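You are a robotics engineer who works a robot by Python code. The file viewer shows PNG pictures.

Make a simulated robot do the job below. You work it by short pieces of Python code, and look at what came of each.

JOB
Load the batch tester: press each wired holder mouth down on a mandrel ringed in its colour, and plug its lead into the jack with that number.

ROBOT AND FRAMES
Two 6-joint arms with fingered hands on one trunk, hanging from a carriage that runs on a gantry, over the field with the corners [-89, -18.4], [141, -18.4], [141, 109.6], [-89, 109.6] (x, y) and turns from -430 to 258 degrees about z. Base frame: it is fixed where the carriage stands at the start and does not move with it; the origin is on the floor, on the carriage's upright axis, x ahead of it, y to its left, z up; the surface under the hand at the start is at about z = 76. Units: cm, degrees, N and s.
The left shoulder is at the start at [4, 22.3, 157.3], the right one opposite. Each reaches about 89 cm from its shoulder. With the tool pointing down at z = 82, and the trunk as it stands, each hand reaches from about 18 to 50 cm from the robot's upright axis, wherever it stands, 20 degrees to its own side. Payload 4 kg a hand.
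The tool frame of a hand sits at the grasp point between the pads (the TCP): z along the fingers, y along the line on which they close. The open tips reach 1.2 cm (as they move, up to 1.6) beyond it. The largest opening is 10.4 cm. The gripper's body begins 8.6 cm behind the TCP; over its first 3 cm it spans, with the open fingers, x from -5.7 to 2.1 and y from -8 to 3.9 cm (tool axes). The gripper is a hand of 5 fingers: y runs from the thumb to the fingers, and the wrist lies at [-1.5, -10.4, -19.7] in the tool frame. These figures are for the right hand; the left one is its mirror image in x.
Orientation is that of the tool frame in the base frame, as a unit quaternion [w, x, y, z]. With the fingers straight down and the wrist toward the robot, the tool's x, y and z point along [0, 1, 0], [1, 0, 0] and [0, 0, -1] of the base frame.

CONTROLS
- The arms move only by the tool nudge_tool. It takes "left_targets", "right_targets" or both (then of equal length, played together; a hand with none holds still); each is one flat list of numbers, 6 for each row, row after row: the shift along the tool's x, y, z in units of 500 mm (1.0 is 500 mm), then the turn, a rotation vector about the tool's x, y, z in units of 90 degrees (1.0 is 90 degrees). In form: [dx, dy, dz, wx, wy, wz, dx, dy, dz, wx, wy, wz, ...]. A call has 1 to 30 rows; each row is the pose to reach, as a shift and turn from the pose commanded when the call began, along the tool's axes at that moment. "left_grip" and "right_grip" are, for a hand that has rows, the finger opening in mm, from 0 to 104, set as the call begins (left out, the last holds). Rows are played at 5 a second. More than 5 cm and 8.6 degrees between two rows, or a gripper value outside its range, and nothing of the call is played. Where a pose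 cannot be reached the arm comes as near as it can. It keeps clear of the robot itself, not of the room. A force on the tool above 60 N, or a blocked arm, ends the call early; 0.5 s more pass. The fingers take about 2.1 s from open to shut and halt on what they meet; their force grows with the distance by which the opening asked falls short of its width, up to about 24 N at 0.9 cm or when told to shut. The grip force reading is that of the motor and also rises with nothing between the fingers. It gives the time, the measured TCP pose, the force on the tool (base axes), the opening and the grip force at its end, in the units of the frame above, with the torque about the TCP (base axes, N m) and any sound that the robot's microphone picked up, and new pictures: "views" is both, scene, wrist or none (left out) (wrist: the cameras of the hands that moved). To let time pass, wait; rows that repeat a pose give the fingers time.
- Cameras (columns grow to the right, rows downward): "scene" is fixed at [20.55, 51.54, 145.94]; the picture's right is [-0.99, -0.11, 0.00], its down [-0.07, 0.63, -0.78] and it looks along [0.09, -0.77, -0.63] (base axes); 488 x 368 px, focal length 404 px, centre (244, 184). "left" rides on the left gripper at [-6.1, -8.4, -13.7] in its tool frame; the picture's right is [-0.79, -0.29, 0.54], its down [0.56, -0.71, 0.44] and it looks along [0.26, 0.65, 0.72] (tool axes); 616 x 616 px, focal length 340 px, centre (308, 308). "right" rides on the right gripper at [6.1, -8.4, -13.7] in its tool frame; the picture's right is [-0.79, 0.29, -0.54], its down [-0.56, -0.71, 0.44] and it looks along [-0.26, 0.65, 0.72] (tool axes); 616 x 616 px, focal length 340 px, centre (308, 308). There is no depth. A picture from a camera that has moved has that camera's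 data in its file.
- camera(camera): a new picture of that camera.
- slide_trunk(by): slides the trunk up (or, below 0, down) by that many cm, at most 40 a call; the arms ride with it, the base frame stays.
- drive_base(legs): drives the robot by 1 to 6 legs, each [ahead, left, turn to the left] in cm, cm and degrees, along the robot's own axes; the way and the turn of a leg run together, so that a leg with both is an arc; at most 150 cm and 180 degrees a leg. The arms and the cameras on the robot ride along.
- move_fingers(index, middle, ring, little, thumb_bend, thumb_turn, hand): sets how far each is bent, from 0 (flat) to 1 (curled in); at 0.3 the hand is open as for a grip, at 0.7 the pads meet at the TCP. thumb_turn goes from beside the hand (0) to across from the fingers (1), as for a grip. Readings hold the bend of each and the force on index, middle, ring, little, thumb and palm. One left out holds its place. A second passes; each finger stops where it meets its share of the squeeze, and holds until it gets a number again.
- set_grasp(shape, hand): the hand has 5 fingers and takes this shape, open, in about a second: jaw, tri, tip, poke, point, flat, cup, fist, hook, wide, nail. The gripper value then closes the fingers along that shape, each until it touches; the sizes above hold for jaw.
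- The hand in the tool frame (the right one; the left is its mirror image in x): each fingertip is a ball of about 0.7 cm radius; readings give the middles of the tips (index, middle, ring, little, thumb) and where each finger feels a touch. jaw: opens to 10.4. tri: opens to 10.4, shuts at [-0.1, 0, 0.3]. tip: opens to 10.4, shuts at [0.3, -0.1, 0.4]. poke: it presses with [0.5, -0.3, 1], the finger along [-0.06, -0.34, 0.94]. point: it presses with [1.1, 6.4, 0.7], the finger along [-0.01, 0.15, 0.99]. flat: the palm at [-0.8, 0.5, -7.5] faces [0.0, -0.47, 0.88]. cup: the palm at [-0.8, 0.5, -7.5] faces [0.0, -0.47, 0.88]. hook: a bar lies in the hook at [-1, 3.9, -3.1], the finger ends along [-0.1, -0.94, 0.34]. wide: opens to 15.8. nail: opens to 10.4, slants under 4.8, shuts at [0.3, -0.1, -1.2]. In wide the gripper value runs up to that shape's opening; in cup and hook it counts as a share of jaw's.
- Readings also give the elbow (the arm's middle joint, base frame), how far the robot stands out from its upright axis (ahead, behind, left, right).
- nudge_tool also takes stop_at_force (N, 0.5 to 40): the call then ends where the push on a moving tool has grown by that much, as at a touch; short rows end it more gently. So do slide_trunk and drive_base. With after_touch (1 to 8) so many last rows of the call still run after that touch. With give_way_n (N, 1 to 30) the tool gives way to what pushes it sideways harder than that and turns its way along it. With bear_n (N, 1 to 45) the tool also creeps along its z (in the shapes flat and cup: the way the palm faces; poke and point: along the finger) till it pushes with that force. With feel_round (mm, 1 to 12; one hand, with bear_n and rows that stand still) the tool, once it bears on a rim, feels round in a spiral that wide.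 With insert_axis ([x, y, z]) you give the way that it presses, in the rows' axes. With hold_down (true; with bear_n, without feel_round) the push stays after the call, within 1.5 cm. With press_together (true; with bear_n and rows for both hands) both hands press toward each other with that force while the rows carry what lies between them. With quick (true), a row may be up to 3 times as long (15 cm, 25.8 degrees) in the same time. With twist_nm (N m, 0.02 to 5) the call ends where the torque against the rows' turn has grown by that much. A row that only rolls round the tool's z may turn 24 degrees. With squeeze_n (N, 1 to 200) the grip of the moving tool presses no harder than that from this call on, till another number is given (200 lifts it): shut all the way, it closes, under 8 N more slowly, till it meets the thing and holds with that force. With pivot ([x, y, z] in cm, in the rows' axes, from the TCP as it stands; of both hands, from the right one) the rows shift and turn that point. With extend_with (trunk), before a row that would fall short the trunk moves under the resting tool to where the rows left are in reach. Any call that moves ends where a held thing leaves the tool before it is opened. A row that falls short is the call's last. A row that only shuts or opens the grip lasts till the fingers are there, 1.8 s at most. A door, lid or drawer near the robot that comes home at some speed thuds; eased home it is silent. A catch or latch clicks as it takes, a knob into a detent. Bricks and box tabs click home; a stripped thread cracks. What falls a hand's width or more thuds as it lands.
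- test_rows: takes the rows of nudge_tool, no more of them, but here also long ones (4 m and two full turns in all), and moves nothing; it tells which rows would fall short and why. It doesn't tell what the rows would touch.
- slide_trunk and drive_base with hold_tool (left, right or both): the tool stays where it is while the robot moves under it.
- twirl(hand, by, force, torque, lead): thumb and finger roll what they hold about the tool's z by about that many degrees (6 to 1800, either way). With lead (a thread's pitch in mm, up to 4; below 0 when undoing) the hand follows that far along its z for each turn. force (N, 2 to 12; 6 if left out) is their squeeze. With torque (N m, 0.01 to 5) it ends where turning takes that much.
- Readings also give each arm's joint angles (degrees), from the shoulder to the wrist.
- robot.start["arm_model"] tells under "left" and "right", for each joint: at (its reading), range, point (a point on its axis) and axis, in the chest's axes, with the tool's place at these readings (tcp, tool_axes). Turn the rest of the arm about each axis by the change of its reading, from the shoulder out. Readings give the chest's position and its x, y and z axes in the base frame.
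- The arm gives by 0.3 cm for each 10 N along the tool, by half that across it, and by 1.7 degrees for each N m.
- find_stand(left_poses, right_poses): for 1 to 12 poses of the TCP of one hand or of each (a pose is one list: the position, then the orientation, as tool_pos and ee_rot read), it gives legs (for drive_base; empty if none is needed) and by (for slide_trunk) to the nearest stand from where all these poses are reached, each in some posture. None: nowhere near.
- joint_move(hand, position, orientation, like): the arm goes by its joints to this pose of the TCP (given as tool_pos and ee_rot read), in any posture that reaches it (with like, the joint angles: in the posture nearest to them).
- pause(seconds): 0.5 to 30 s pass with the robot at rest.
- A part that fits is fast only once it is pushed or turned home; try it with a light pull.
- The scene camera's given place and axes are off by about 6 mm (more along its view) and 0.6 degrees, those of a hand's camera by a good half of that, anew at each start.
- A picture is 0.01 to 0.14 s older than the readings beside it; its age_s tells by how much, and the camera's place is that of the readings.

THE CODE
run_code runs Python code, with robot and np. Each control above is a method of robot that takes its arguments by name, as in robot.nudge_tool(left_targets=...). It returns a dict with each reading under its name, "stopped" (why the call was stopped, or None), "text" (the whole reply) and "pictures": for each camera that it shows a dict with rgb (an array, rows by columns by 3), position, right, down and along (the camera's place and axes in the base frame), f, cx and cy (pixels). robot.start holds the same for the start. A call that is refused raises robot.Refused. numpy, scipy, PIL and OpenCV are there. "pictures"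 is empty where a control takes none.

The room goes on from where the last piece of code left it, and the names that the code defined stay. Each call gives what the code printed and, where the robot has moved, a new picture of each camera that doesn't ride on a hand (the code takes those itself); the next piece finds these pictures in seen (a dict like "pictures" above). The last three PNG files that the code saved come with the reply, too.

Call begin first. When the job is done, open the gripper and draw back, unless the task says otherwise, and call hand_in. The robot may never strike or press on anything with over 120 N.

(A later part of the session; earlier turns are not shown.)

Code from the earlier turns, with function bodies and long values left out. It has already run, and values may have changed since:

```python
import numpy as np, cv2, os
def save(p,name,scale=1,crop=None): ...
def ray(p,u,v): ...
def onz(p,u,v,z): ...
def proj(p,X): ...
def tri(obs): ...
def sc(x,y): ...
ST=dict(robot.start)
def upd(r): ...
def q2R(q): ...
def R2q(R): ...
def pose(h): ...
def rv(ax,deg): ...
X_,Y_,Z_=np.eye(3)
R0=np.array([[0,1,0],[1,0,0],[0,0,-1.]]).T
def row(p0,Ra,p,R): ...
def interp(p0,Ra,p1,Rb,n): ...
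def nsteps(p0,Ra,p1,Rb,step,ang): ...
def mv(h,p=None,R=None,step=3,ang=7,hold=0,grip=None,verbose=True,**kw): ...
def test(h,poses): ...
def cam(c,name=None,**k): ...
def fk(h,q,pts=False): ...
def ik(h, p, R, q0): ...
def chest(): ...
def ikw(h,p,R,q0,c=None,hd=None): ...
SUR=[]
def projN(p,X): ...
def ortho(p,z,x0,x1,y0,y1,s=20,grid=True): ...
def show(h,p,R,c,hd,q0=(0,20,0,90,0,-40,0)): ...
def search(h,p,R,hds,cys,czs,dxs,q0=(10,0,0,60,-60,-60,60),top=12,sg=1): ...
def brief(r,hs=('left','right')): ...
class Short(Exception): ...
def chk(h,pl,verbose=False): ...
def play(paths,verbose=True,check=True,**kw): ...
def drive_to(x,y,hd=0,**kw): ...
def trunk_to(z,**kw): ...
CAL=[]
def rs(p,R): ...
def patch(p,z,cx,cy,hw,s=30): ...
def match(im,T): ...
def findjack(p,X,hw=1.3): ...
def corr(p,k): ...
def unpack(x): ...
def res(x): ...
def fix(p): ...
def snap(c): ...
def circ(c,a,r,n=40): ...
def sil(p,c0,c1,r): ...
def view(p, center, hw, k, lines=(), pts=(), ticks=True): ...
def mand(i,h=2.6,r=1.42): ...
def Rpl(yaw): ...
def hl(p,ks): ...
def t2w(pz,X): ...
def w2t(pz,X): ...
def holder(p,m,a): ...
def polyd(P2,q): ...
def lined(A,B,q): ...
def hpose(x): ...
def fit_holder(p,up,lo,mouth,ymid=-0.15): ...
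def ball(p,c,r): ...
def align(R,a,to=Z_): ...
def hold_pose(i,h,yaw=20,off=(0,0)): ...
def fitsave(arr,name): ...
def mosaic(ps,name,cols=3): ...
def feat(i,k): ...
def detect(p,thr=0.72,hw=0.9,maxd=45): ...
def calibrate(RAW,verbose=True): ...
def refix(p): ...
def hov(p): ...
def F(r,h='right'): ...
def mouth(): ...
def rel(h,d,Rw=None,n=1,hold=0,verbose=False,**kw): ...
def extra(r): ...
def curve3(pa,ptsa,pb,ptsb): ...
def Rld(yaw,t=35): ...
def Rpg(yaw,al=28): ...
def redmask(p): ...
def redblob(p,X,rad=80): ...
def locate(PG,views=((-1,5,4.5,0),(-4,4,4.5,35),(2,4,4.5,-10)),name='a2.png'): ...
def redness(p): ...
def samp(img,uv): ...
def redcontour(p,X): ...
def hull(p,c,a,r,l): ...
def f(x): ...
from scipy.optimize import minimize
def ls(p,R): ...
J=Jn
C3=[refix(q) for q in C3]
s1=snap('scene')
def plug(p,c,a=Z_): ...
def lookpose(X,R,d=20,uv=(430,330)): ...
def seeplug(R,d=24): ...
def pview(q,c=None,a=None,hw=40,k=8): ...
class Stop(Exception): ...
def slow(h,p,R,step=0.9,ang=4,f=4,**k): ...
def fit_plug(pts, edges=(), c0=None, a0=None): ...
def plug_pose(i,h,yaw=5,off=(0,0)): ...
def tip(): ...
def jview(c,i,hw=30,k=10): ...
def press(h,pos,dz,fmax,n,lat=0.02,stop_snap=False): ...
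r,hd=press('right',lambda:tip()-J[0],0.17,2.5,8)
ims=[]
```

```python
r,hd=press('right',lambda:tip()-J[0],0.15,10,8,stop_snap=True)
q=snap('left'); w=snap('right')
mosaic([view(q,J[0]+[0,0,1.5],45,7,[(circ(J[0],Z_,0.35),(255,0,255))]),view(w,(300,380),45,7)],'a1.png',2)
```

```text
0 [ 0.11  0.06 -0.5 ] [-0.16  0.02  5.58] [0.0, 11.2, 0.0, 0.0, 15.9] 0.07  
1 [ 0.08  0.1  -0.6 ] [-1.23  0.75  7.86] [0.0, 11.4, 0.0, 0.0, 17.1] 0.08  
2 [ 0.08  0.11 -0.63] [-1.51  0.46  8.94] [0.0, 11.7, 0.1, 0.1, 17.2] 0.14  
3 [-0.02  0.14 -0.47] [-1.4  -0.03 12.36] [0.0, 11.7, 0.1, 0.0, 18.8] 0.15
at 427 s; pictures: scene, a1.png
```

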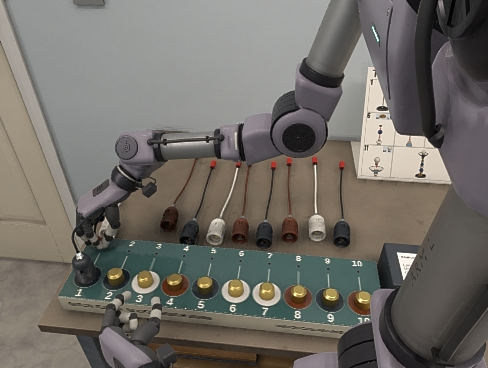

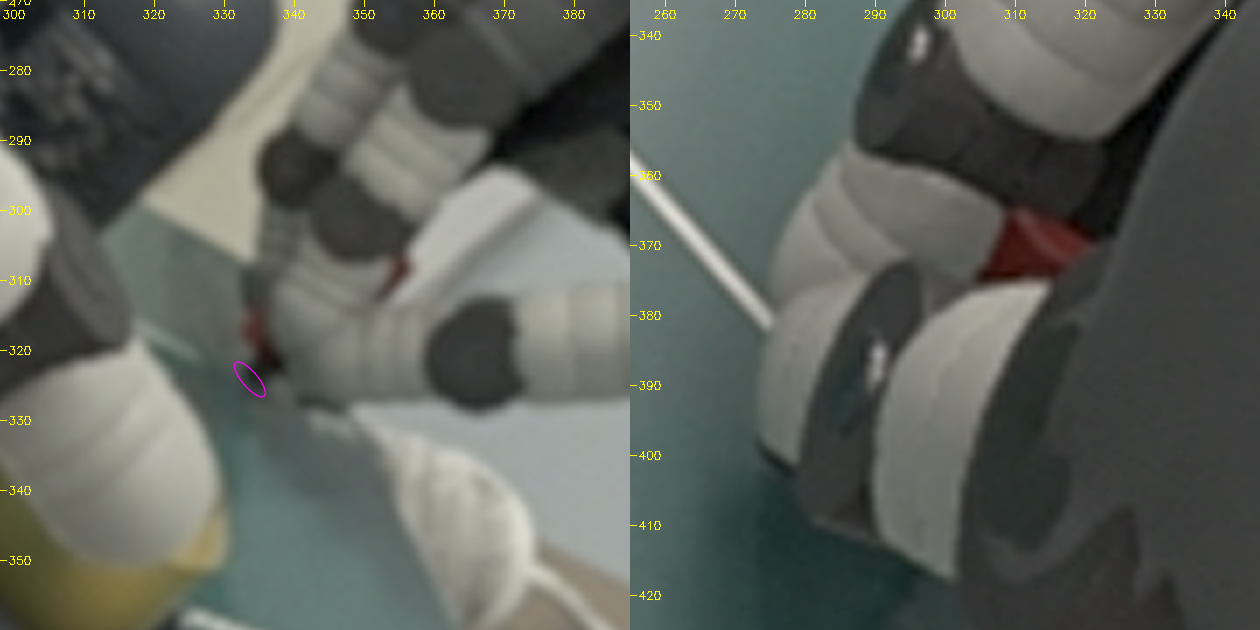

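```python
def onsphere(p,u,v,C,rad):
    o,d=ray(p,u,v); b=(o-C)@d; c=(o-C)@(o-C)-rad*rad; return o+d*(-b-np.sqrt(max(0,b*b-c)))
for uv in((320,359),(322,360),(318,361)): print((onsphere(w,*uv,J[0],2.95)-J[0])/2.95)
print('pinch',t2w(pose('right'),[-0.45,0.1,0.35])-J[0])
r=rel('right',(0,0,0.45),n=2,hold=3,verbose=True)
q=snap('left'); w=snap('right')
def vplug(p,i,depth=0.45,a=Z_): return plug(p,J[i]+(2.25-depth)*np.array(a),a)
mosaic([view(q,J[0]+[0,0,1.5],45,7,vplug(q,0)),view(w,(300,380),45,7,vplug(w,0))],'a1.png',2)
```

```text
[0.32 0.14 0.94]
[0.35 0.1  0.93]
[0.23 0.12 0.97]
pinch [0.09 0.18 1.68]
t=428.3 stop=None
  right: p=[57.83, -2.08, 83.03] F=[1.72, -0.55, 2.23] T=[-0.03, -0.08, -0.02] w=0.13 gf=14.7 ff=[0.1, 12.5, 0.1, 0.0, 14.9, 0.0] j=[9, -1, 0, 73, 37, -48, -41]
  !! right_touch: [None, [-0.96, 0.77, 0.65], None, None, [0.15, -0.41, 0.18]]
at 428 s; pictures: scene, a1.png
```

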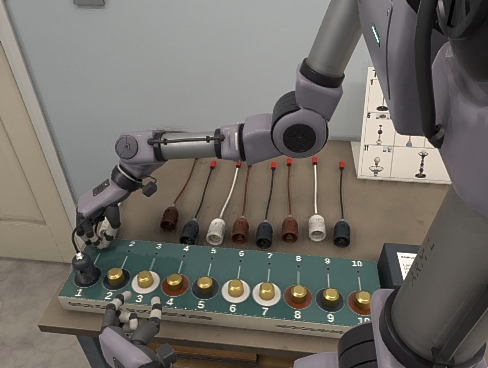

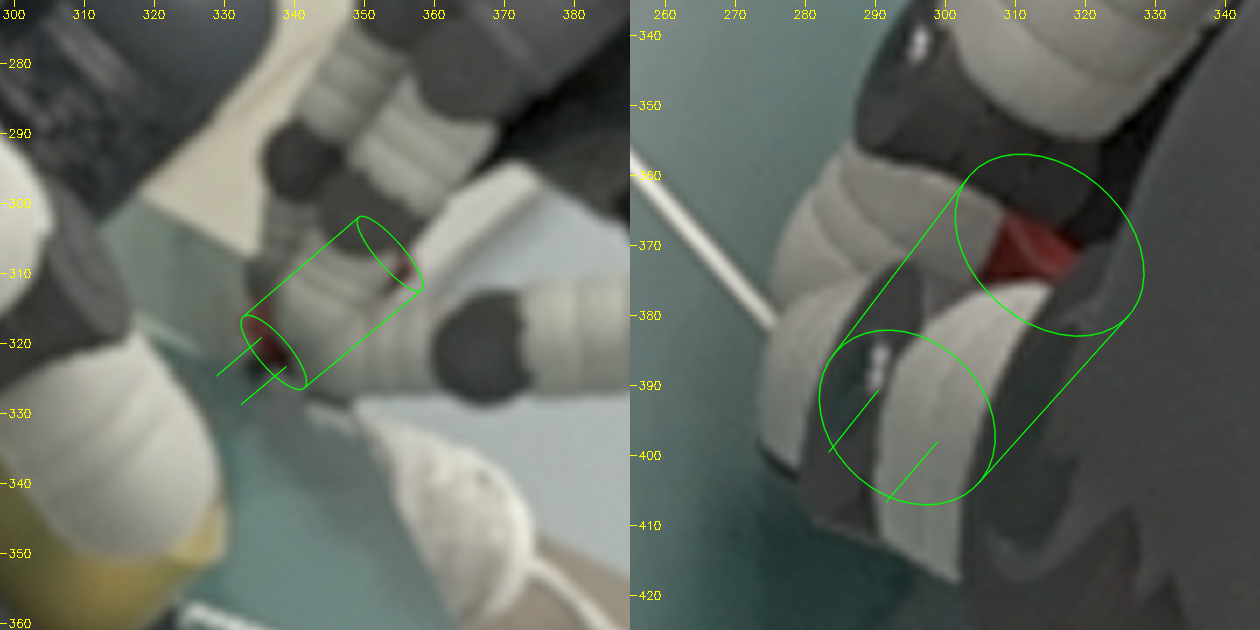

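```python
for k in range(2):
    r=rel('right',(-0.15,-0.05,0),hold=3); print(tip()-J[0],F(r),ST['right_finger forces'],extra(r))
r,hd=press('right',lambda:tip()-J[0],0.15,10,8,lat=0,stop_snap=True)
q=snap('left'); w=snap('right')
mosaic([view(q,J[0]+[0,0,1.5],45,7,vplug(q,0)),view(w,(300,380),45,7,vplug(w,0))],'a1.png',2)
```

```text
[-0.09  0.04 -0.45] [3.18 0.06 2.95] [0.0, 12.9, 0.0, 0.0, 14.0, 0.0] []
[-0.13  0.02 -0.44] [3.57 0.32 2.61] [0.1, 13.1, 0.1, 0.0, 13.6, 0.1] []
0 [-0.13  0.01 -0.46] [3.1  0.35 4.29] [0.7, 13.3, 0.1, 0.1, 13.7] 0.12  
1 [ 0.06  0.01 -0.54] [2.3  0.5  6.62] [0.8, 12.4, 0.0, 0.1, 15.1] 0.12  
2 [-0.03 -0.11 -0.61] [1.43 0.48 9.04] [0.4, 12.3, 0.0, 0.0, 16.0] 0.12  
3 [-0.05  0.1  -0.67] [ 0.33  0.32 11.11] [0.7, 12.0, 0.0, 0.0, 17.8] 0.14
at 434 s; pictures: scene, a1.png
```

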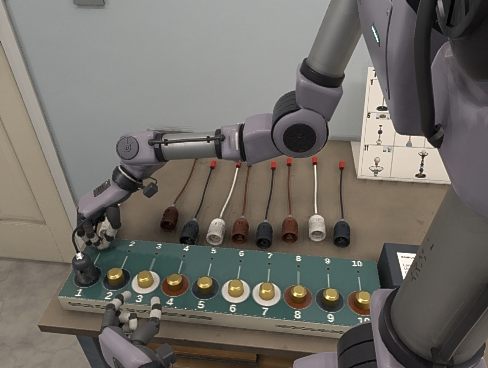

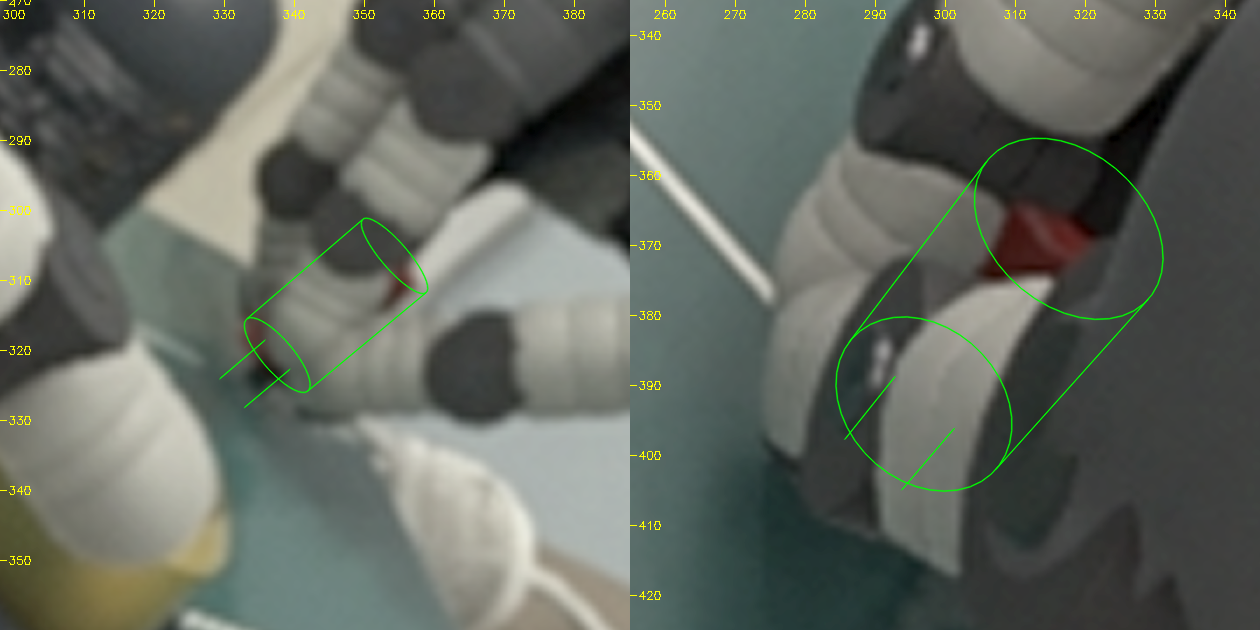

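```python
r=rel('right',(0.1,0,0.5),n=2,hold=2,verbose=True)
r=rel('right',(0,0,0),hold=4,right_grip=30,verbose=True); print(extra(r))
q=snap('left'); w=snap('right')
mosaic([view(q,J[0]+[0,0,1.5],45,7,vplug(q,0)),view(w,(300,380),45,7,vplug(w,0))],'a1.png',2)
```

```text
t=434.8 stop=None
  right: p=[57.78, -2.05, 82.93] F=[2.33, -0.3, 2.48] T=[0.0, -0.12, 0.02] w=0.1 gf=15.2 ff=[0.3, 12.5, 0.0, 0.1, 14.3, 0.0] j=[9, -1, 0, 73, 37, -48, -41]
  !! right_touch: [[0.29, 0.69, -0.99], [-0.94, 0.77, 0.7], None, None, [0.12, -0.26, 0.27]]
t=436.8 stop=None
  right: p=[57.46, -2.04, 82.86] F=[0.43, -0.06, 0.59] T=[-0.04, 0.0, 0.0] w=3.08 gf=0.1 ff=[0.1, 0.0, 0.0, 0.0, 0.0, 0.0] j=[9, -1, 0, 73, 37, -48, -41]
[]
at 437 s; pictures: scene, a1.png
```

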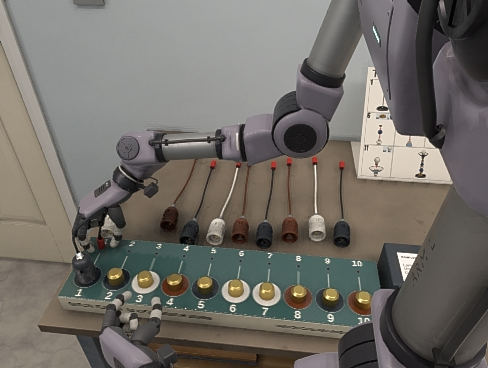

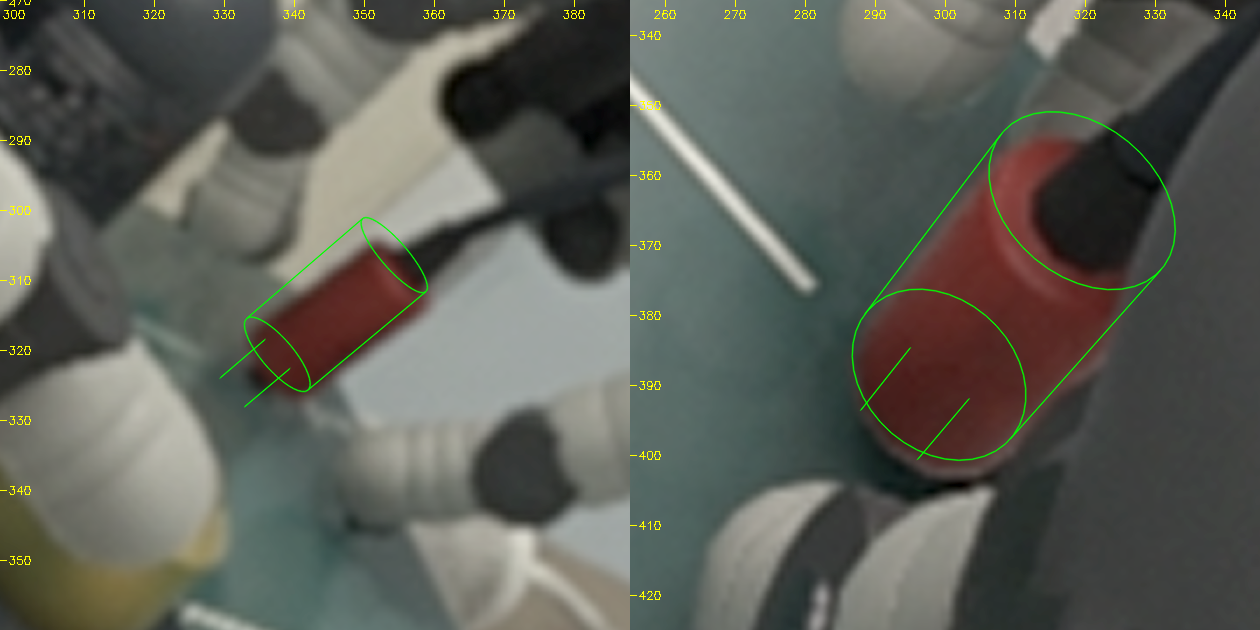

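```python
p0,Ra=pose('right'); bk=rv(Z_,25)@np.array([0,-1,0.])
slow('right',p0+bk*4+[0,0,1],Ra,step=0.5,f=2)
slow('right',p0+bk*6+[0,0,3],Rld(25,50),step=0.7,f=3,hold=2)
w=snap('right')
slow('left',(45,17,78),Rpg(0,0),step=1,hold=1,verbose=False); q=snap('left')
mosaic([view(q,J[0]+[0,0,1.5],30,10,vplug(q,0,1.0)),view(w,J[0]+[0,0,1.5],50,6,vplug(w,0,1.0)),view(w,(308,308),300,1)],'a1.png',3); print(q['position'],w['position'])
```

```text
t=439.1 stop=None
  right: p=[59.17, -5.64, 83.78] F=[0.7, 0.8, 0.0] T=[0.01, -0.02, 0.02] w=3.08 gf=0.1 ff=[0.1, 0.1, 0.1, 0.0, 0.1, 0.1] j=[12, 4, 0, 71, 42, -50, -42]
Traceback (most recent call last):
  File "code74", line 4, in <module>
    slow('right',p0+bk*6+[0,0,3],Rld(25,50),step=0.7,f=3,hold=2)
    ~~~~^^^^^^^^^^^^^^^^^^^^^^^^^^^^^^^^^^^^^^^^^^^^^^^^^^^^^^^^
  File "code62", line 4, in slow
    r=mv(h,p,R,step=step,ang=ang,stop_at_force=f,**k)
  File "code3", line 45, in mv
    r=play({h:pl[:30]},verbose=verbose,**kw); pl=pl[30:]
  File "code13", line 17, in play
    if 'would fall short' in t: raise Short(t)
                                ^^^^^^^^^^^^^^
Short: right hand would fall short: row 9, 10, 11, 12 (row 9: the arm is stretched; short by 0.3 cm and 5.0 degrees; the last pose is in reach with the trunk moved by -15.0 cm; with extend_with the robot looks for a place from which the rows are in reach)
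right fingertips at the last pose, as now bent (base frame): [[61.7, -5.9, 86.2], [62.1, -6.9, 84.8], [61.8, -13.2, 87.4], [62.2, -14.7, 86.6], [57.8, -8.3, 85.6]]
at 439 s; pictures: scene
```

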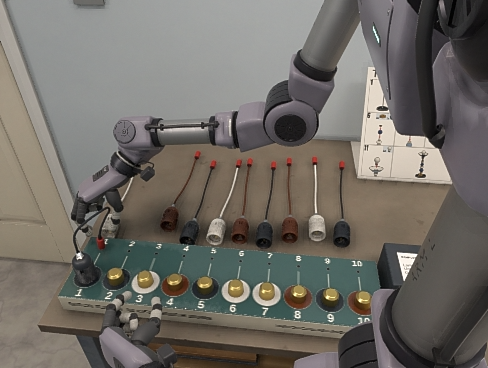

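```python
slow('right',pose('right')[0]+[0,-2,3],None,verbose=False)
trunk_to(137,hold_tool='both'); drive_to(9,9,hold_tool='both')
slow('right',(58,-9,86),Rld(15,45),hold=2)
w=snap('right')
slow('left',(45,17,79),Rpg(0,0),step=1,hold=1,verbose=False); q=snap('left')
mosaic([view(q,J[0]+[0,0,1.5],30,10,vplug(q,0,1.0)),view(w,J[0]+[0,0,1.5],50,6,vplug(w,0,1.0)),view(w,(308,308),300,1)],'a1.png',3); print(q['position'],w['position'])
```

```text
base [8.88, 9.0, 137.22] -0.4 None
t=447.8 stop=None
  right: p=[58.03, -8.93, 86.02] F=[-0.08, 0.24, 0.16] T=[-0.03, 0.02, -0.02] w=3.08 gf=0.0 ff=[0.1, 0.0, 0.1, 0.1, 0.0, 0.1] j=[8, 12, 0, 86, 62, -68, -9]
[36.94 30.48 84.93] [ 51.29 -16.67 100.46]
at 452 s; pictures: scene, a1.png
```

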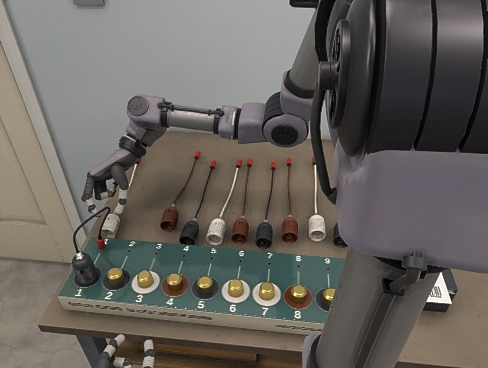

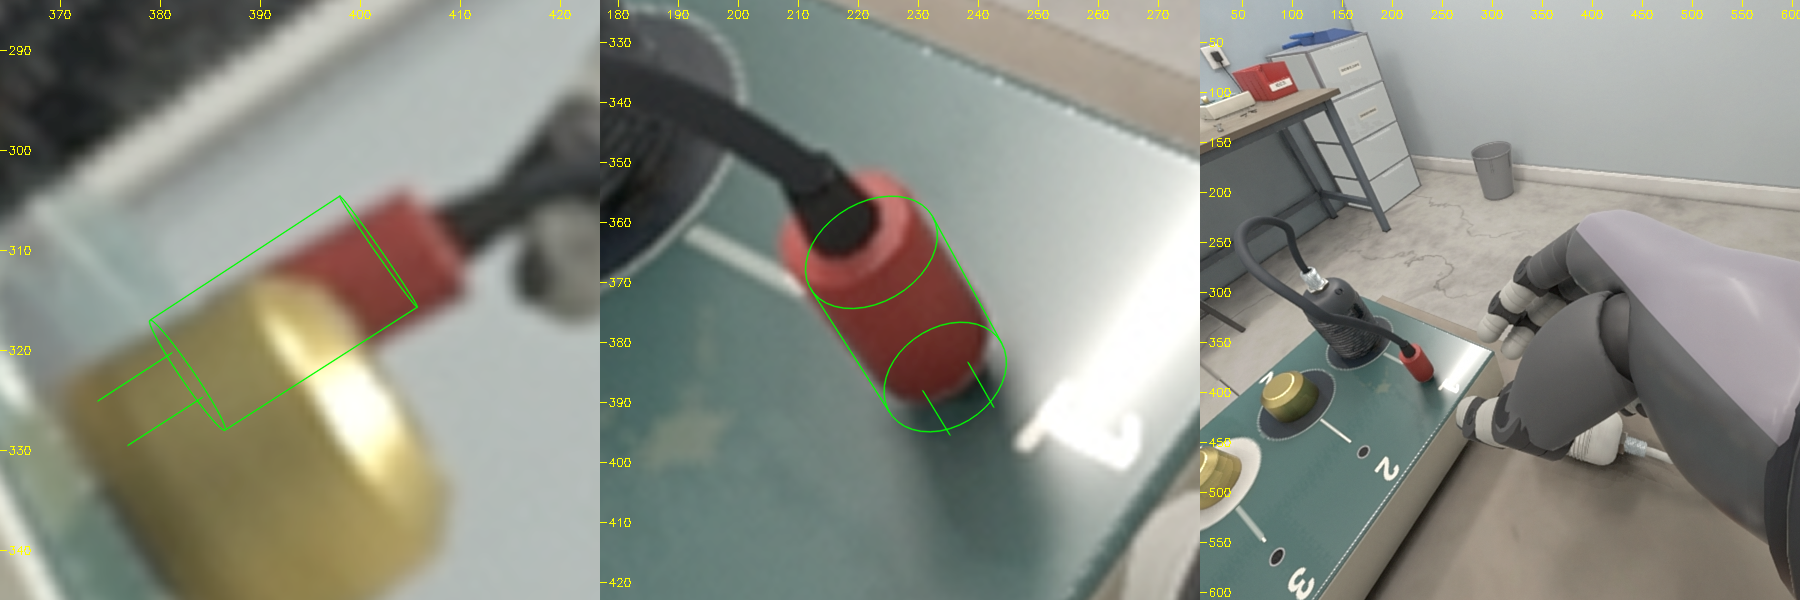

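```python
slow('left',(46,19,86),Rpg(0,15),step=1.5,verbose=False)
R=Rld(15,30); n_=R@np.array([0.866,0,0.5]); bk=rv(Z_,15)@np.array([0,-1,0.])
tgt=J[0]+[0,0,2.55]-0.05*n_+0.15*R[:,1]
slow('right',tgt+3*bk+[0,0,0.5],R,verbose=False)
slow('right',tgt,R,step=0.4,hold=2,f=3)
r=rel('right',(0,0,0),hold=4,right_grip=0,squeeze_n=14,verbose=True); print(ST['right_fingertips'])
r,hd=press('right',lambda:pose('right')[0]-tgt,0.2,20,10,lat=0.03,stop_snap=True)
q=snap('left'); w=snap('right')
mosaic([view(q,J[0]+[0,0,1.5],30,10,vplug(q,0,1.0)),view(w,J[0]+[0,0,1.5],50,6,vplug(w,0,1.0))],'a1.png',2)
```

```text
t=459.4 stop=None
  right: p=[58.19, -2.32, 83.5] F=[-0.06, 0.36, -0.04] T=[0.0, -0.01, 0.05] w=3.08 gf=0.0 ff=[0.0, 0.0, 0.1, 0.0, 0.0, 0.0] j=[6, -4, 0, 89, 32, -66, -11]
t=461.9 stop=None
  right: p=[58.2, -2.35, 83.5] F=[0.32, 0.01, 0.03] T=[-0.01, 0.0, 0.0] w=0.75 gf=10.4 ff=[3.8, 6.7, 0.0, 0.0, 9.3, 0.0] j=[6, -4, 0, 89, 32, -66, -11]
  !! right_touch: [[0.2, 0.21, 0.26], [-0.8, 0.29, 0.6], None, None, [-0.1, -1.27, 0.2]]
[[0.58, 0.62, 0.34], [-0.95, 0.67, 0.41], [-2.71, -0.6, -6.57], [-4.25, -0.8, -6.85], [-0.03, -1.74, 0.29]]
0 [ 0.19  0.12 -0.14] [-0.3  -0.35  3.34] [6.0, 9.5, 0.0, 0.0, 13.9] 0.61  
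1 [ 0.23  0.04 -0.17] [ 0.01 -0.26  5.76] [6.4, 9.1, 0.0, 0.0, 14.5] 0.67  
2 [ 0.23 -0.07 -0.19] [-0.35 -0.38  7.96] [6.2, 8.4, 0.0, 0.1, 14.5] 0.67  
3 [ 0.3   0.02 -0.4 ] [-0.38 -0.37 10.67] [5.8, 8.9, 0.1, 0.1, 15.1] 0.68  
4 [ 0.36  0.01 -0.65] [-0.56  0.6   9.08] [5.8, 9.7, 0.1, 0.1, 15.5] 0.68  [('heard', 'snap')]
at 467 s; pictures: scene, a1.png
```

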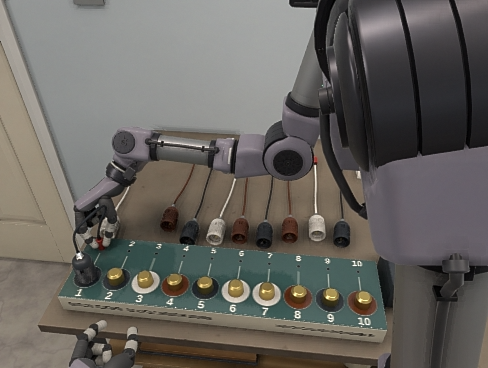

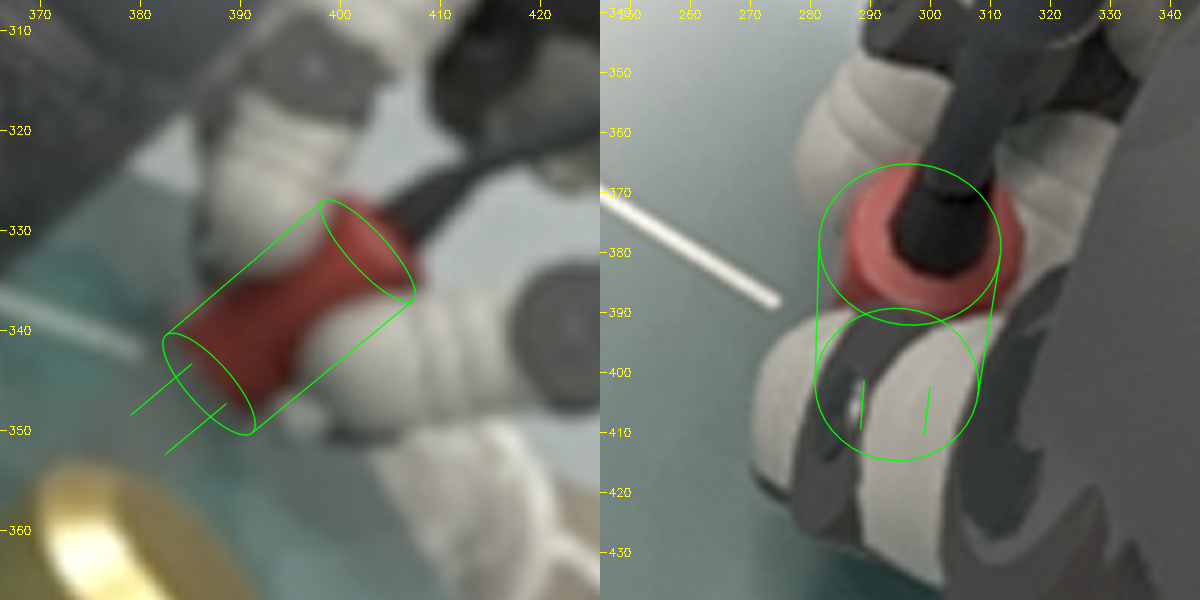

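```python
r,hd=press('right',lambda:pose('right')[0]-tgt,0.15,14,4,lat=0.03)
def unload(h,r,lim=1.5):
    for k in range(6):
        f=F(r,h)
        if f[2]<lim and np.linalg.norm(f[:2])<2: break
        r=rel(h,(np.clip(f[0]*0.025,-.1,.1),np.clip(f[1]*0.025,-.1,.1),np.clip(f[2]*0.04,0.0,0.5)),n=2,hold=3)
    print('unloaded',F(r,h)); return r
r=unload('right',r)
r=rel('right',(0,0,0),hold=4,right_grip=30)
p0,Ra=pose('right')
slow('right',p0+bk*4+[0,0,1],Ra,step=0.5,f=2.5,verbose=False)
slow('right',(58,-9,86),Rld(15,45),hold=2,verbose=False)
w=snap('right'); q=snap('left')
mosaic([view(q,J[0]+[0,0,1.5],30,10,vplug(q,0,1.0)),view(w,J[0]+[0,0,1.5],50,6,vplug(w,0,1.0))],'a1.png',2)
```

```text
0 [ 0.3  -0.04 -0.7 ] [-0.61  0.96 10.02] [6.0, 9.3, 0.0, 0.0, 15.8] 0.68  
1 [ 0.33 -0.02 -0.74] [-2.06  0.91 13.56] [6.2, 8.9, 0.0, 0.0, 16.7] 0.68  
2 [ 0.3   0.18 -0.78] [-1.96  1.34 15.28] [6.2, 10.1, 0.1, 0.0, 16.8] 0.7  
unloaded [ 1.23 -0.13  0.71]
at 482 s; pictures: scene, a1.png
```

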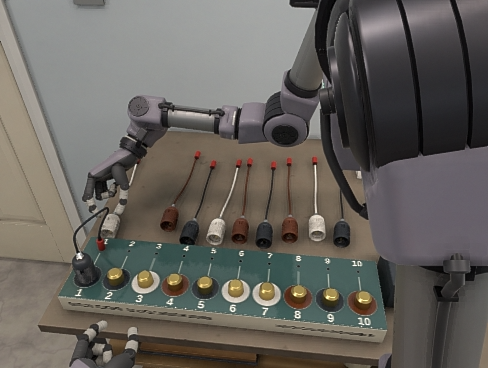

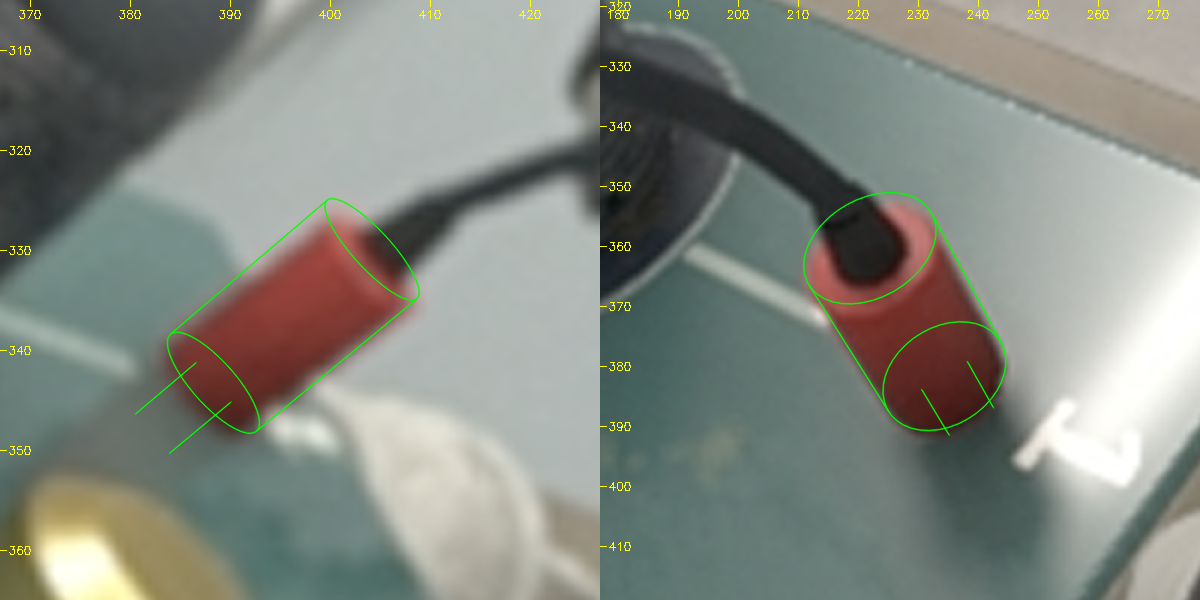

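```python
CALf=[fix(p) for p in CAL]; SL=[fix(s_[0]) for s_ in SUR]; SR=[fix(s_[1]) for s_ in SUR]
ZH=77.87; RH=1.88
H={1:(60.9,-9.3),3:(47.15,-13.4),4:(41.0,-9.3),5:(34.9,-10.5),6:(29.3,-11.3),7:(23.65,-10.5),8:(17.75,-12.8),9:(11.45,-14.0),10:(5.35,-12.7)}
def grad(p):
    if 'g' not in p:
        a=cv2.GaussianBlur(np.asarray(p['rgb']).astype(np.float32),(0,0),0.9); a=np.log(a+25)
        p['g']=(cv2.Sobel(a,cv2.CV_32F,1,0)/8,cv2.Sobel(a,cv2.CV_32F,0,1)/8)
    return p['g']
def edge_score(p,L3):
    Q=projN(p,L3); T=np.gradient(Q,axis=0); T/=np.linalg.norm(T,axis=1)[:,None]+1e-9; gx,gy=grad(p)
    g=samp(gx,Q)*(-T[:,1:2])+samp(gy,Q)*T[:,0:1]; return np.minimum(np.linalg.norm(g,axis=1),0.15)
def houtline(p,m,a):
    # side outlines of body, cap shoulder and nipple, and the outer half of the mouth rim
    L=[]; t=np.linspace(0,1,14)[:,None]
    for l in sil(p,m,m+4.3*a,RH-0.04): L.append(l[0]+(l[1]-l[0])*t)
    for l in sil(p,m+6.4*a,m+7.5*a,0.5): L.append(l[0]+(l[1]-l[0])*t[::3])
    C=circ(m,a,RH-0.04,36); w=p['position']-m; w=w-a*(w@a); sg=np.sign((p['position']-m)@a)
    k=((C-m)@w*sg>0.25*np.linalg.norm(w)*RH)[:-1]; idx=np.roll(np.arange(36),-int(np.argmin(k))); L.append(C[idx[k[idx]]])
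    return L
def fit_lying(k,views):
    def sc_(x):
        m=np.array([x[0],x[1],ZH]); a=rv(Z_,x[2]+1e-6)@-Y_
        return -sum(edge_score(p,l).sum() for p in views for l in houtline(p,m,a))
    best=min((minimize(sc_,[H[k][0]+dx,H[k][1]+dy,0],method='Nelder-Mead',options=dict(initial_simplex=np.array([H[k][0]+dx,H[k][1]+dy,0])+np.vstack([np.zeros(3),np.diag([.15,.15,3])]),xatol=.01,fatol=.01)) for dx,dy in((0,0),(0.25,0),(-0.25,0),(0,-0.2))),key=lambda s:s.fun)
    return best.x
VW={1:[SR[1],CALf[4],SL[1]],3:[SR[1],SR[2],CALf[4]],4:[SR[2],CALf[4],CALf[3]],5:[CALf[4],CALf[3],SR[3]],6:[SR[3],CALf[3],SR[4]],7:[CALf[1],CALf[0],SR[4]],8:[SR[4],CALf[1]],9:[SR[4],C3[4]][:1],10:[SR[4]]}
HH={k:fit_lying(k,v) for k,v in VW.items()}
for k in HH: print(k,HH[k])
def hl(p,ks): return sum([holder(p,(HH[k][0],HH[k][1],ZH),rv(Z_,HH[k][2]+1e-6)@-Y_) for k in ks],[])
mosaic([view(SR[4],(110,210),150,2,hl(SR[4],HH)),view(SR[1],(110,220),100,3,hl(SR[1],(1,3))),view(CALf[4],(230,400),150,2,hl(CALf[4],HH))],'a1.png',3)
AL=38; RpkL=rv(X_,AL)@R0
def RplL(yaw): return rv(Z_,yaw)@rv(X_,-90)@RpkL
search('left',(30,-16,78),RpkL,(-60,-70,-80),(0,5,10,15),(136,141),(45,50,55),top=10)
for rel_ in((30,-34,-38),(26,-36,-36),(28,-30,-40)):
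    for R in(R0,rv(Y_,-25)@R0): show('right',np.array(rel_),R,(0,0,0),0)
```

```text
1 [60.16 -9.44  6.77]
3 [ 47.22 -13.39  -1.23]
4 [41.19 -9.19 -2.67]
5 [ 35.05 -10.47  -2.74]
6 [ 29.35 -11.38   0.46]
7 [ 23.75 -10.5   -0.2 ]
8 [ 17.77 -12.86   0.7 ]
9 [ 11.42 -14.22   0.3 ]
10 [  6.21 -12.63  -7.88]
13.8 (-70, 0, 141, 55) [ 10.   6.   0.  50. -42. -82.  69.] [  3.94  -3.46 107.89]
12.7 (-70, 5, 141, 50) [ 15.  -0.   0.  44. -48. -85.  73.] [  6.28  -2.53 108.63]
12.1 (-60, 0, 136, 55) [ 15.  -1.   0.  54. -52. -85.  60.] [  1.68  -3.11 103.62]
12.1 (-80, 5, 141, 55) [ 10.  12.   0.  50. -34. -86.  73.] [  6.    -2.33 108.27]
12.0 (-70, 0, 141, 50) [  6.   1.   0.  57. -46. -86.  70.] [  5.46  -2.15 107.12]
11.9 (-70, 10, 136, 55) [ 26.   3.   0.  39. -46. -86.  68.] [  4.76  -2.14 106.3 ]
11.3 (-60, 5, 136, 55) [ 25.  -3.   0.  40. -53. -83.  65.] [  3.08  -3.19 106.07]
11.2 (-80, 0, 141, 55) [  0.  14.   0.  61. -31. -88.  73.] [  6.21  -1.81 107.57]
11.2 (-80, 10, 141, 50) [ 16.   5.   0.  43. -39. -88.  76.] [  8.04  -1.74 108.93]
10.9 (-60, 0, 141, 55) [ 20.  -1.   0.  37. -53. -77.  70.] [  3.13  -5.3  109.72]
right c [0 0 0] 0 q [-50.  63.   0. 144.   3. -55.  61.] e 0.1 elbow [ -6.07 -53.   -12.24] wrist [ 19.58 -35.41 -18.3 ]
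right c [0 0 0] 0 q [-64.  63.   0. 129. -61. -37. 113.] e 0.0 elbow [ -8.68 -53.01  -9.46] wrist [ 12.19 -35.5  -24.53]
right c [0 0 0] 0 q [-60.  66.   0. 144. -10. -54.  72.] e 3.8 elbow [ -6.61 -53.73  -9.65] wrist [ 16.55 -34.45 -19.01]
right c [0 0 0] 0 q [-66.  55.   0. 132. -61. -38. 104.] e 3.8 elbow [-12.78 -50.51 -10.78] wrist [  9.96 -33.85 -24.01]
right c [0 0 0] 0 q [-36.  18.   0. 144.   6. -70.  16.] e 1.4 elbow [-12.78 -33.08 -28.21] wrist [ 18.19 -31.83 -21.49]
right c [0 0 0] 0 q [-54.  16.   0. 136. -18. -23.  31.] e 0.0 elbow [-20.95 -31.68 -21.98] wrist [ 10.19 -31.5  -26.53]
at 482 s; pictures: a1.png
```

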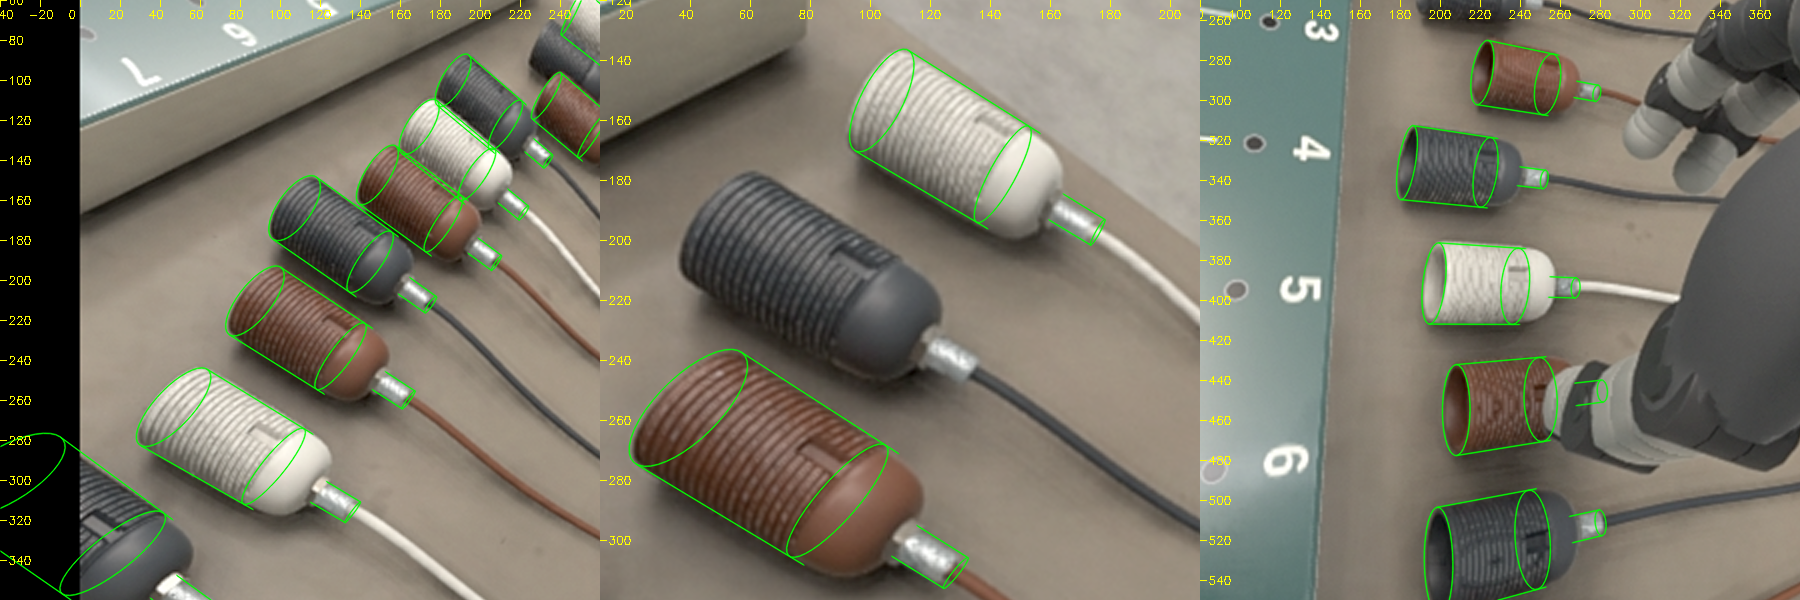

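```python
HH[10]=np.array([5.5,-12.7,0.])
def relpose(p,R):
    c,Rc=chest(); return c+Rc@np.array(p,float),Rc@R
def heading(): Rc=chest()[1]; return np.degrees(np.arctan2(Rc[1,0],Rc[0,0]))
def go(h,p,R,step=2.5,ang=7,**k):
    k.setdefault('verbose',False); r=mv(h,p,R,step=step,ang=ang,**k)
    if r['stopped']: raise Stop(r['stopped']+str(ST[h+'_force']))
    return r
_drive=drive_to
def drive_to(x,y,hd=0,**kw):
    c,Rc=chest(); d=Rc.T@np.array([x-c[0],y-c[1],0]); dh=hd-heading(); legs=[]
    if np.linalg.norm(d)>0.4: legs.append([float(d[0]),float(d[1]),0])
    if abs(dh)>0.7: legs.append([0,0,float(dh)])
    if not legs: return
    r=upd(robot.drive_base(legs=legs,**kw)); c=chest()[0]
    if r['stopped'] or np.hypot(c[0]-x,c[1]-y)>1.2 or extra(r): print('base',c,round(heading(),1),r['stopped'],extra(r))
    if r['stopped']: raise Stop(r['stopped'])
    return r
def park_right():
    go('right',*relpose((42,-30,-42),R0)); go('right',*relpose((30,-30,-40),rv(Y_,-25)@R0))
def park_left(): go('left',*relpose((42,30,-42),R0))
go('right',(56,-16,96),Rld(10,30)); go('left',(47,24,92),Rpg(0,40))
park_left(); park_right(); trunk_to(151)
r=upd(robot.set_grasp(shape='tri',hand='left')); r=rel('left',(0,0,0),hold=3,left_grip=48)
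def to_pick(k):
    xh,yh,th=HH[k]
    drive_to(xh-52,5,-70); trunk_to(141)
    V=[]
    go('left',(xh-2,yh+3,92),rv(Z_,-25)@rv(X_,15)@R0,hold=2); V.append(snap('left'))
    go('left',(xh-5,yh-1,88),RpkL,hold=2); V.append(snap('left'))
    return V
V=to_pick(10); brief(r)
mosaic([view(q,(308,308),300,1.3,hl(q,(10,9))) for q in V],'a1.png',2)
```

```text
t=494.8 stop=None
  left: p=[0.41, -13.72, 88.1] F=[-0.14, -0.05, 0.04] T=[0.0, 0.02, 0.01] w=4.75 gf=0.0 ff=[0.0, 0.1, 0.1, 0.0, 0.1, 0.0] j=[5, -4, 0, 77, -52, -100, 56]
  right: p=[-64.14, -33.7, 101.38] F=[0.13, 0.03, 0.11] T=[0.0, -0.02, 0.03] w=3.05 gf=0.1 ff=[0.0, 0.0, 0.0, 0.1, 0.0, 0.0] j=[-50, 16, 0, 138, -12, -28, 25]
at 507 s; pictures: scene, a1.png
```

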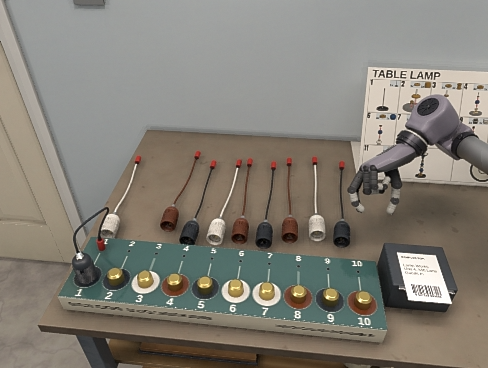

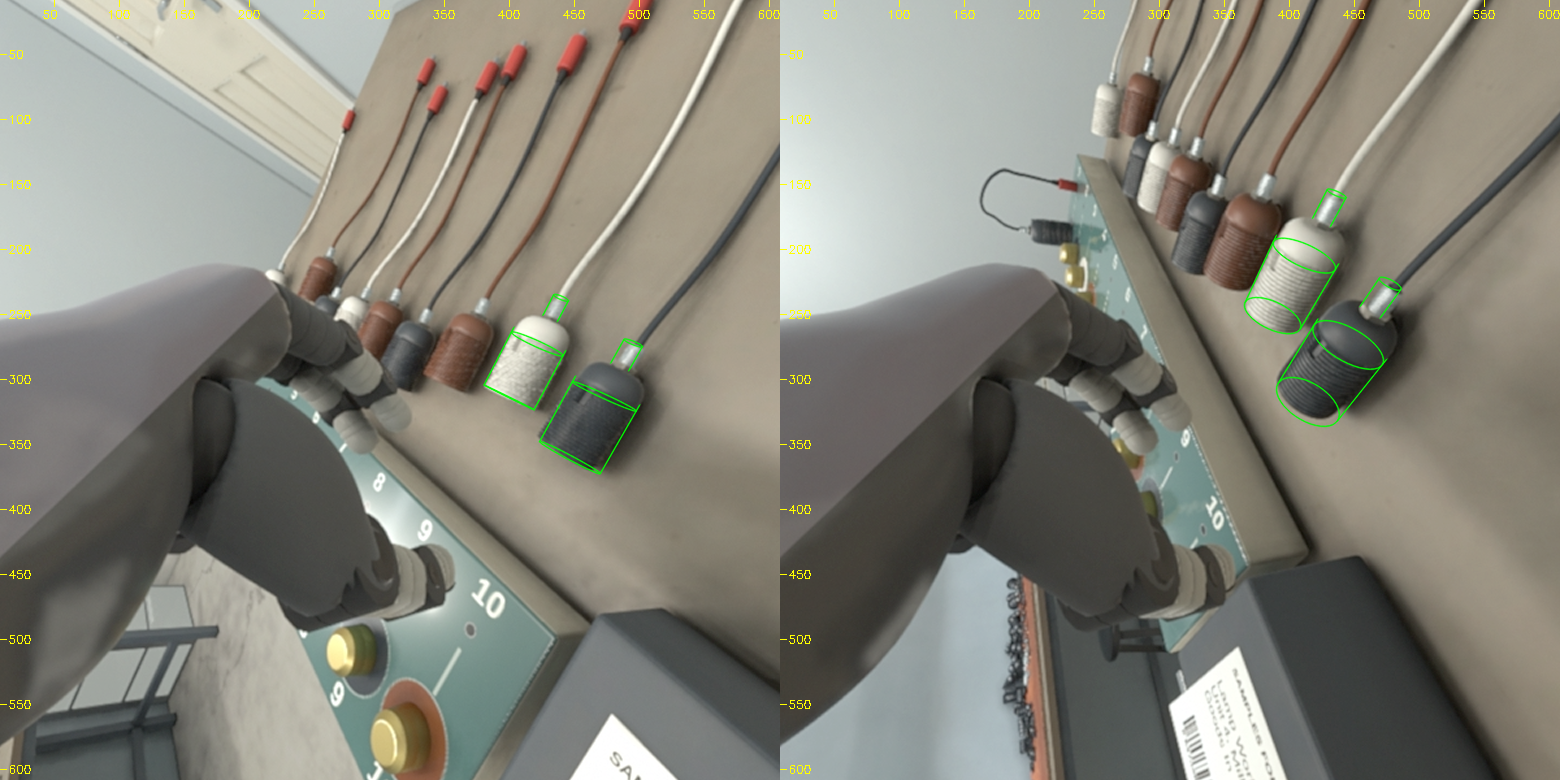

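```python
aL=np.array([-np.cos(np.radians(AL)),0,-np.sin(np.radians(AL))]); nL=np.array([np.sin(np.radians(AL)),0,-np.cos(np.radians(AL))])
mL=-3.5*aL-0.1*nL+np.array([0,-0.1,0])
def refit_lying(k,V):
    H[k]=tuple(HH[k][:2]); x=fit_lying(k,V); print('holder',k,HH[k],'->',x); HH[k]=x
def pick(k,bias=0.0,grip=47):
    xh,yh,th=HH[k]; R=rv(Z_,th+1e-6)@RpkL; tgt=np.array([xh+bias,yh,ZH])-R@mL
    go('left',tgt+[0,-1,7],R,grip=grip); go('left',tgt+[0,0,3.6],R,hold=1)
    r=mv('left',tgt,R,step=0.6,hold=2,stop_at_force=4,verbose=False); print('down',pose('left')[0]-tgt,F(r,'left'),r['stopped'],r.get('left_touch'))
    if np.linalg.norm(pose('left')[0]-tgt)>0.45: raise Stop('not down')
    r=rel('left',(0,0,0),hold=4,left_grip=0,squeeze_n=200,verbose=True); print(ST['left_fingertips'])
    return tgt,R
def upright(k):
    xh,yh,th=HH[k]; p0,R=pose('left')
    go('left',p0+[0,-0.5,7],R,step=1.5)
    go('left',(xh,yh-8,95),rv(X_,-45)@RpkL,step=2,ang=5)
    go('left',(xh,yh-9,101),RplL(0),step=2,ang=5,hold=2,verbose=True)
refit_lying(10,V); pick(10); q1=snap('left')
upright(10); q2=snap('left'); s1=snap('scene')
def lov(q,m=None,a=None): 
    m=mL if m is None else m; a=aL if a is None else a; lt=q.get('lt',q['tool']); return holder(q,t2w(lt,m),lt[1]@a)
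mosaic([view(q1,(350,370),100,3,lov(q1)),view(q2,(350,370),100,3,lov(q2)),view(s1,(340,140),100,3)],'a1.png',3)
```

```text
holder 10 [  5.5 -12.7   0. ] -> [  5.81 -12.87  -5.83]
down [ 0.  -0.1  0.6] [-0.3 -0.2 -0.1] stopped in row 7 (left hand): the force on the tool changed by as much as was asked; the commanded pose now lies on the row's line, as far along as the tool got None
Traceback (most recent call last):
  File "code80", line 18, in <module>
    refit_lying(10,V); pick(10); q1=snap('left')
                       ~~~~^^^^
  File "code80", line 10, in pick
    if np.linalg.norm(pose('left')[0]-tgt)>0.45: raise Stop('not down')
                                                 ^^^^^^^^^^^^^^^^^^^^^^
Stop: not down
at 511 s; pictures: scene
```

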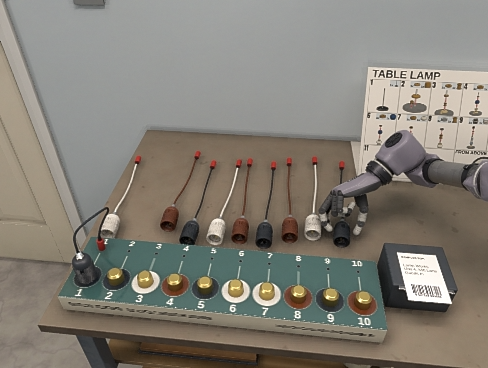

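```python
q1=snap('left'); s1=snap('scene'); print(ST['left_fingertips'],ST['left_finger forces'])
mosaic([view(q1,(370,330),130,3,hl(q1,(9,10))),view(s1,(335,215),39,10,hl(s1,(9,10)))],'a1.png',2)
```

```text
[[-0.77, 3.1, 0.38], [1.02, 3.17, 0.46], [2.6, -0.75, -5.6], [4.17, -0.99, -6.12], [-0.02, -3.22, 0.3]] [0.0, 0.1, 0.1, 0.1, 0.1, 0.0]
at 511 s; pictures: a1.png
```

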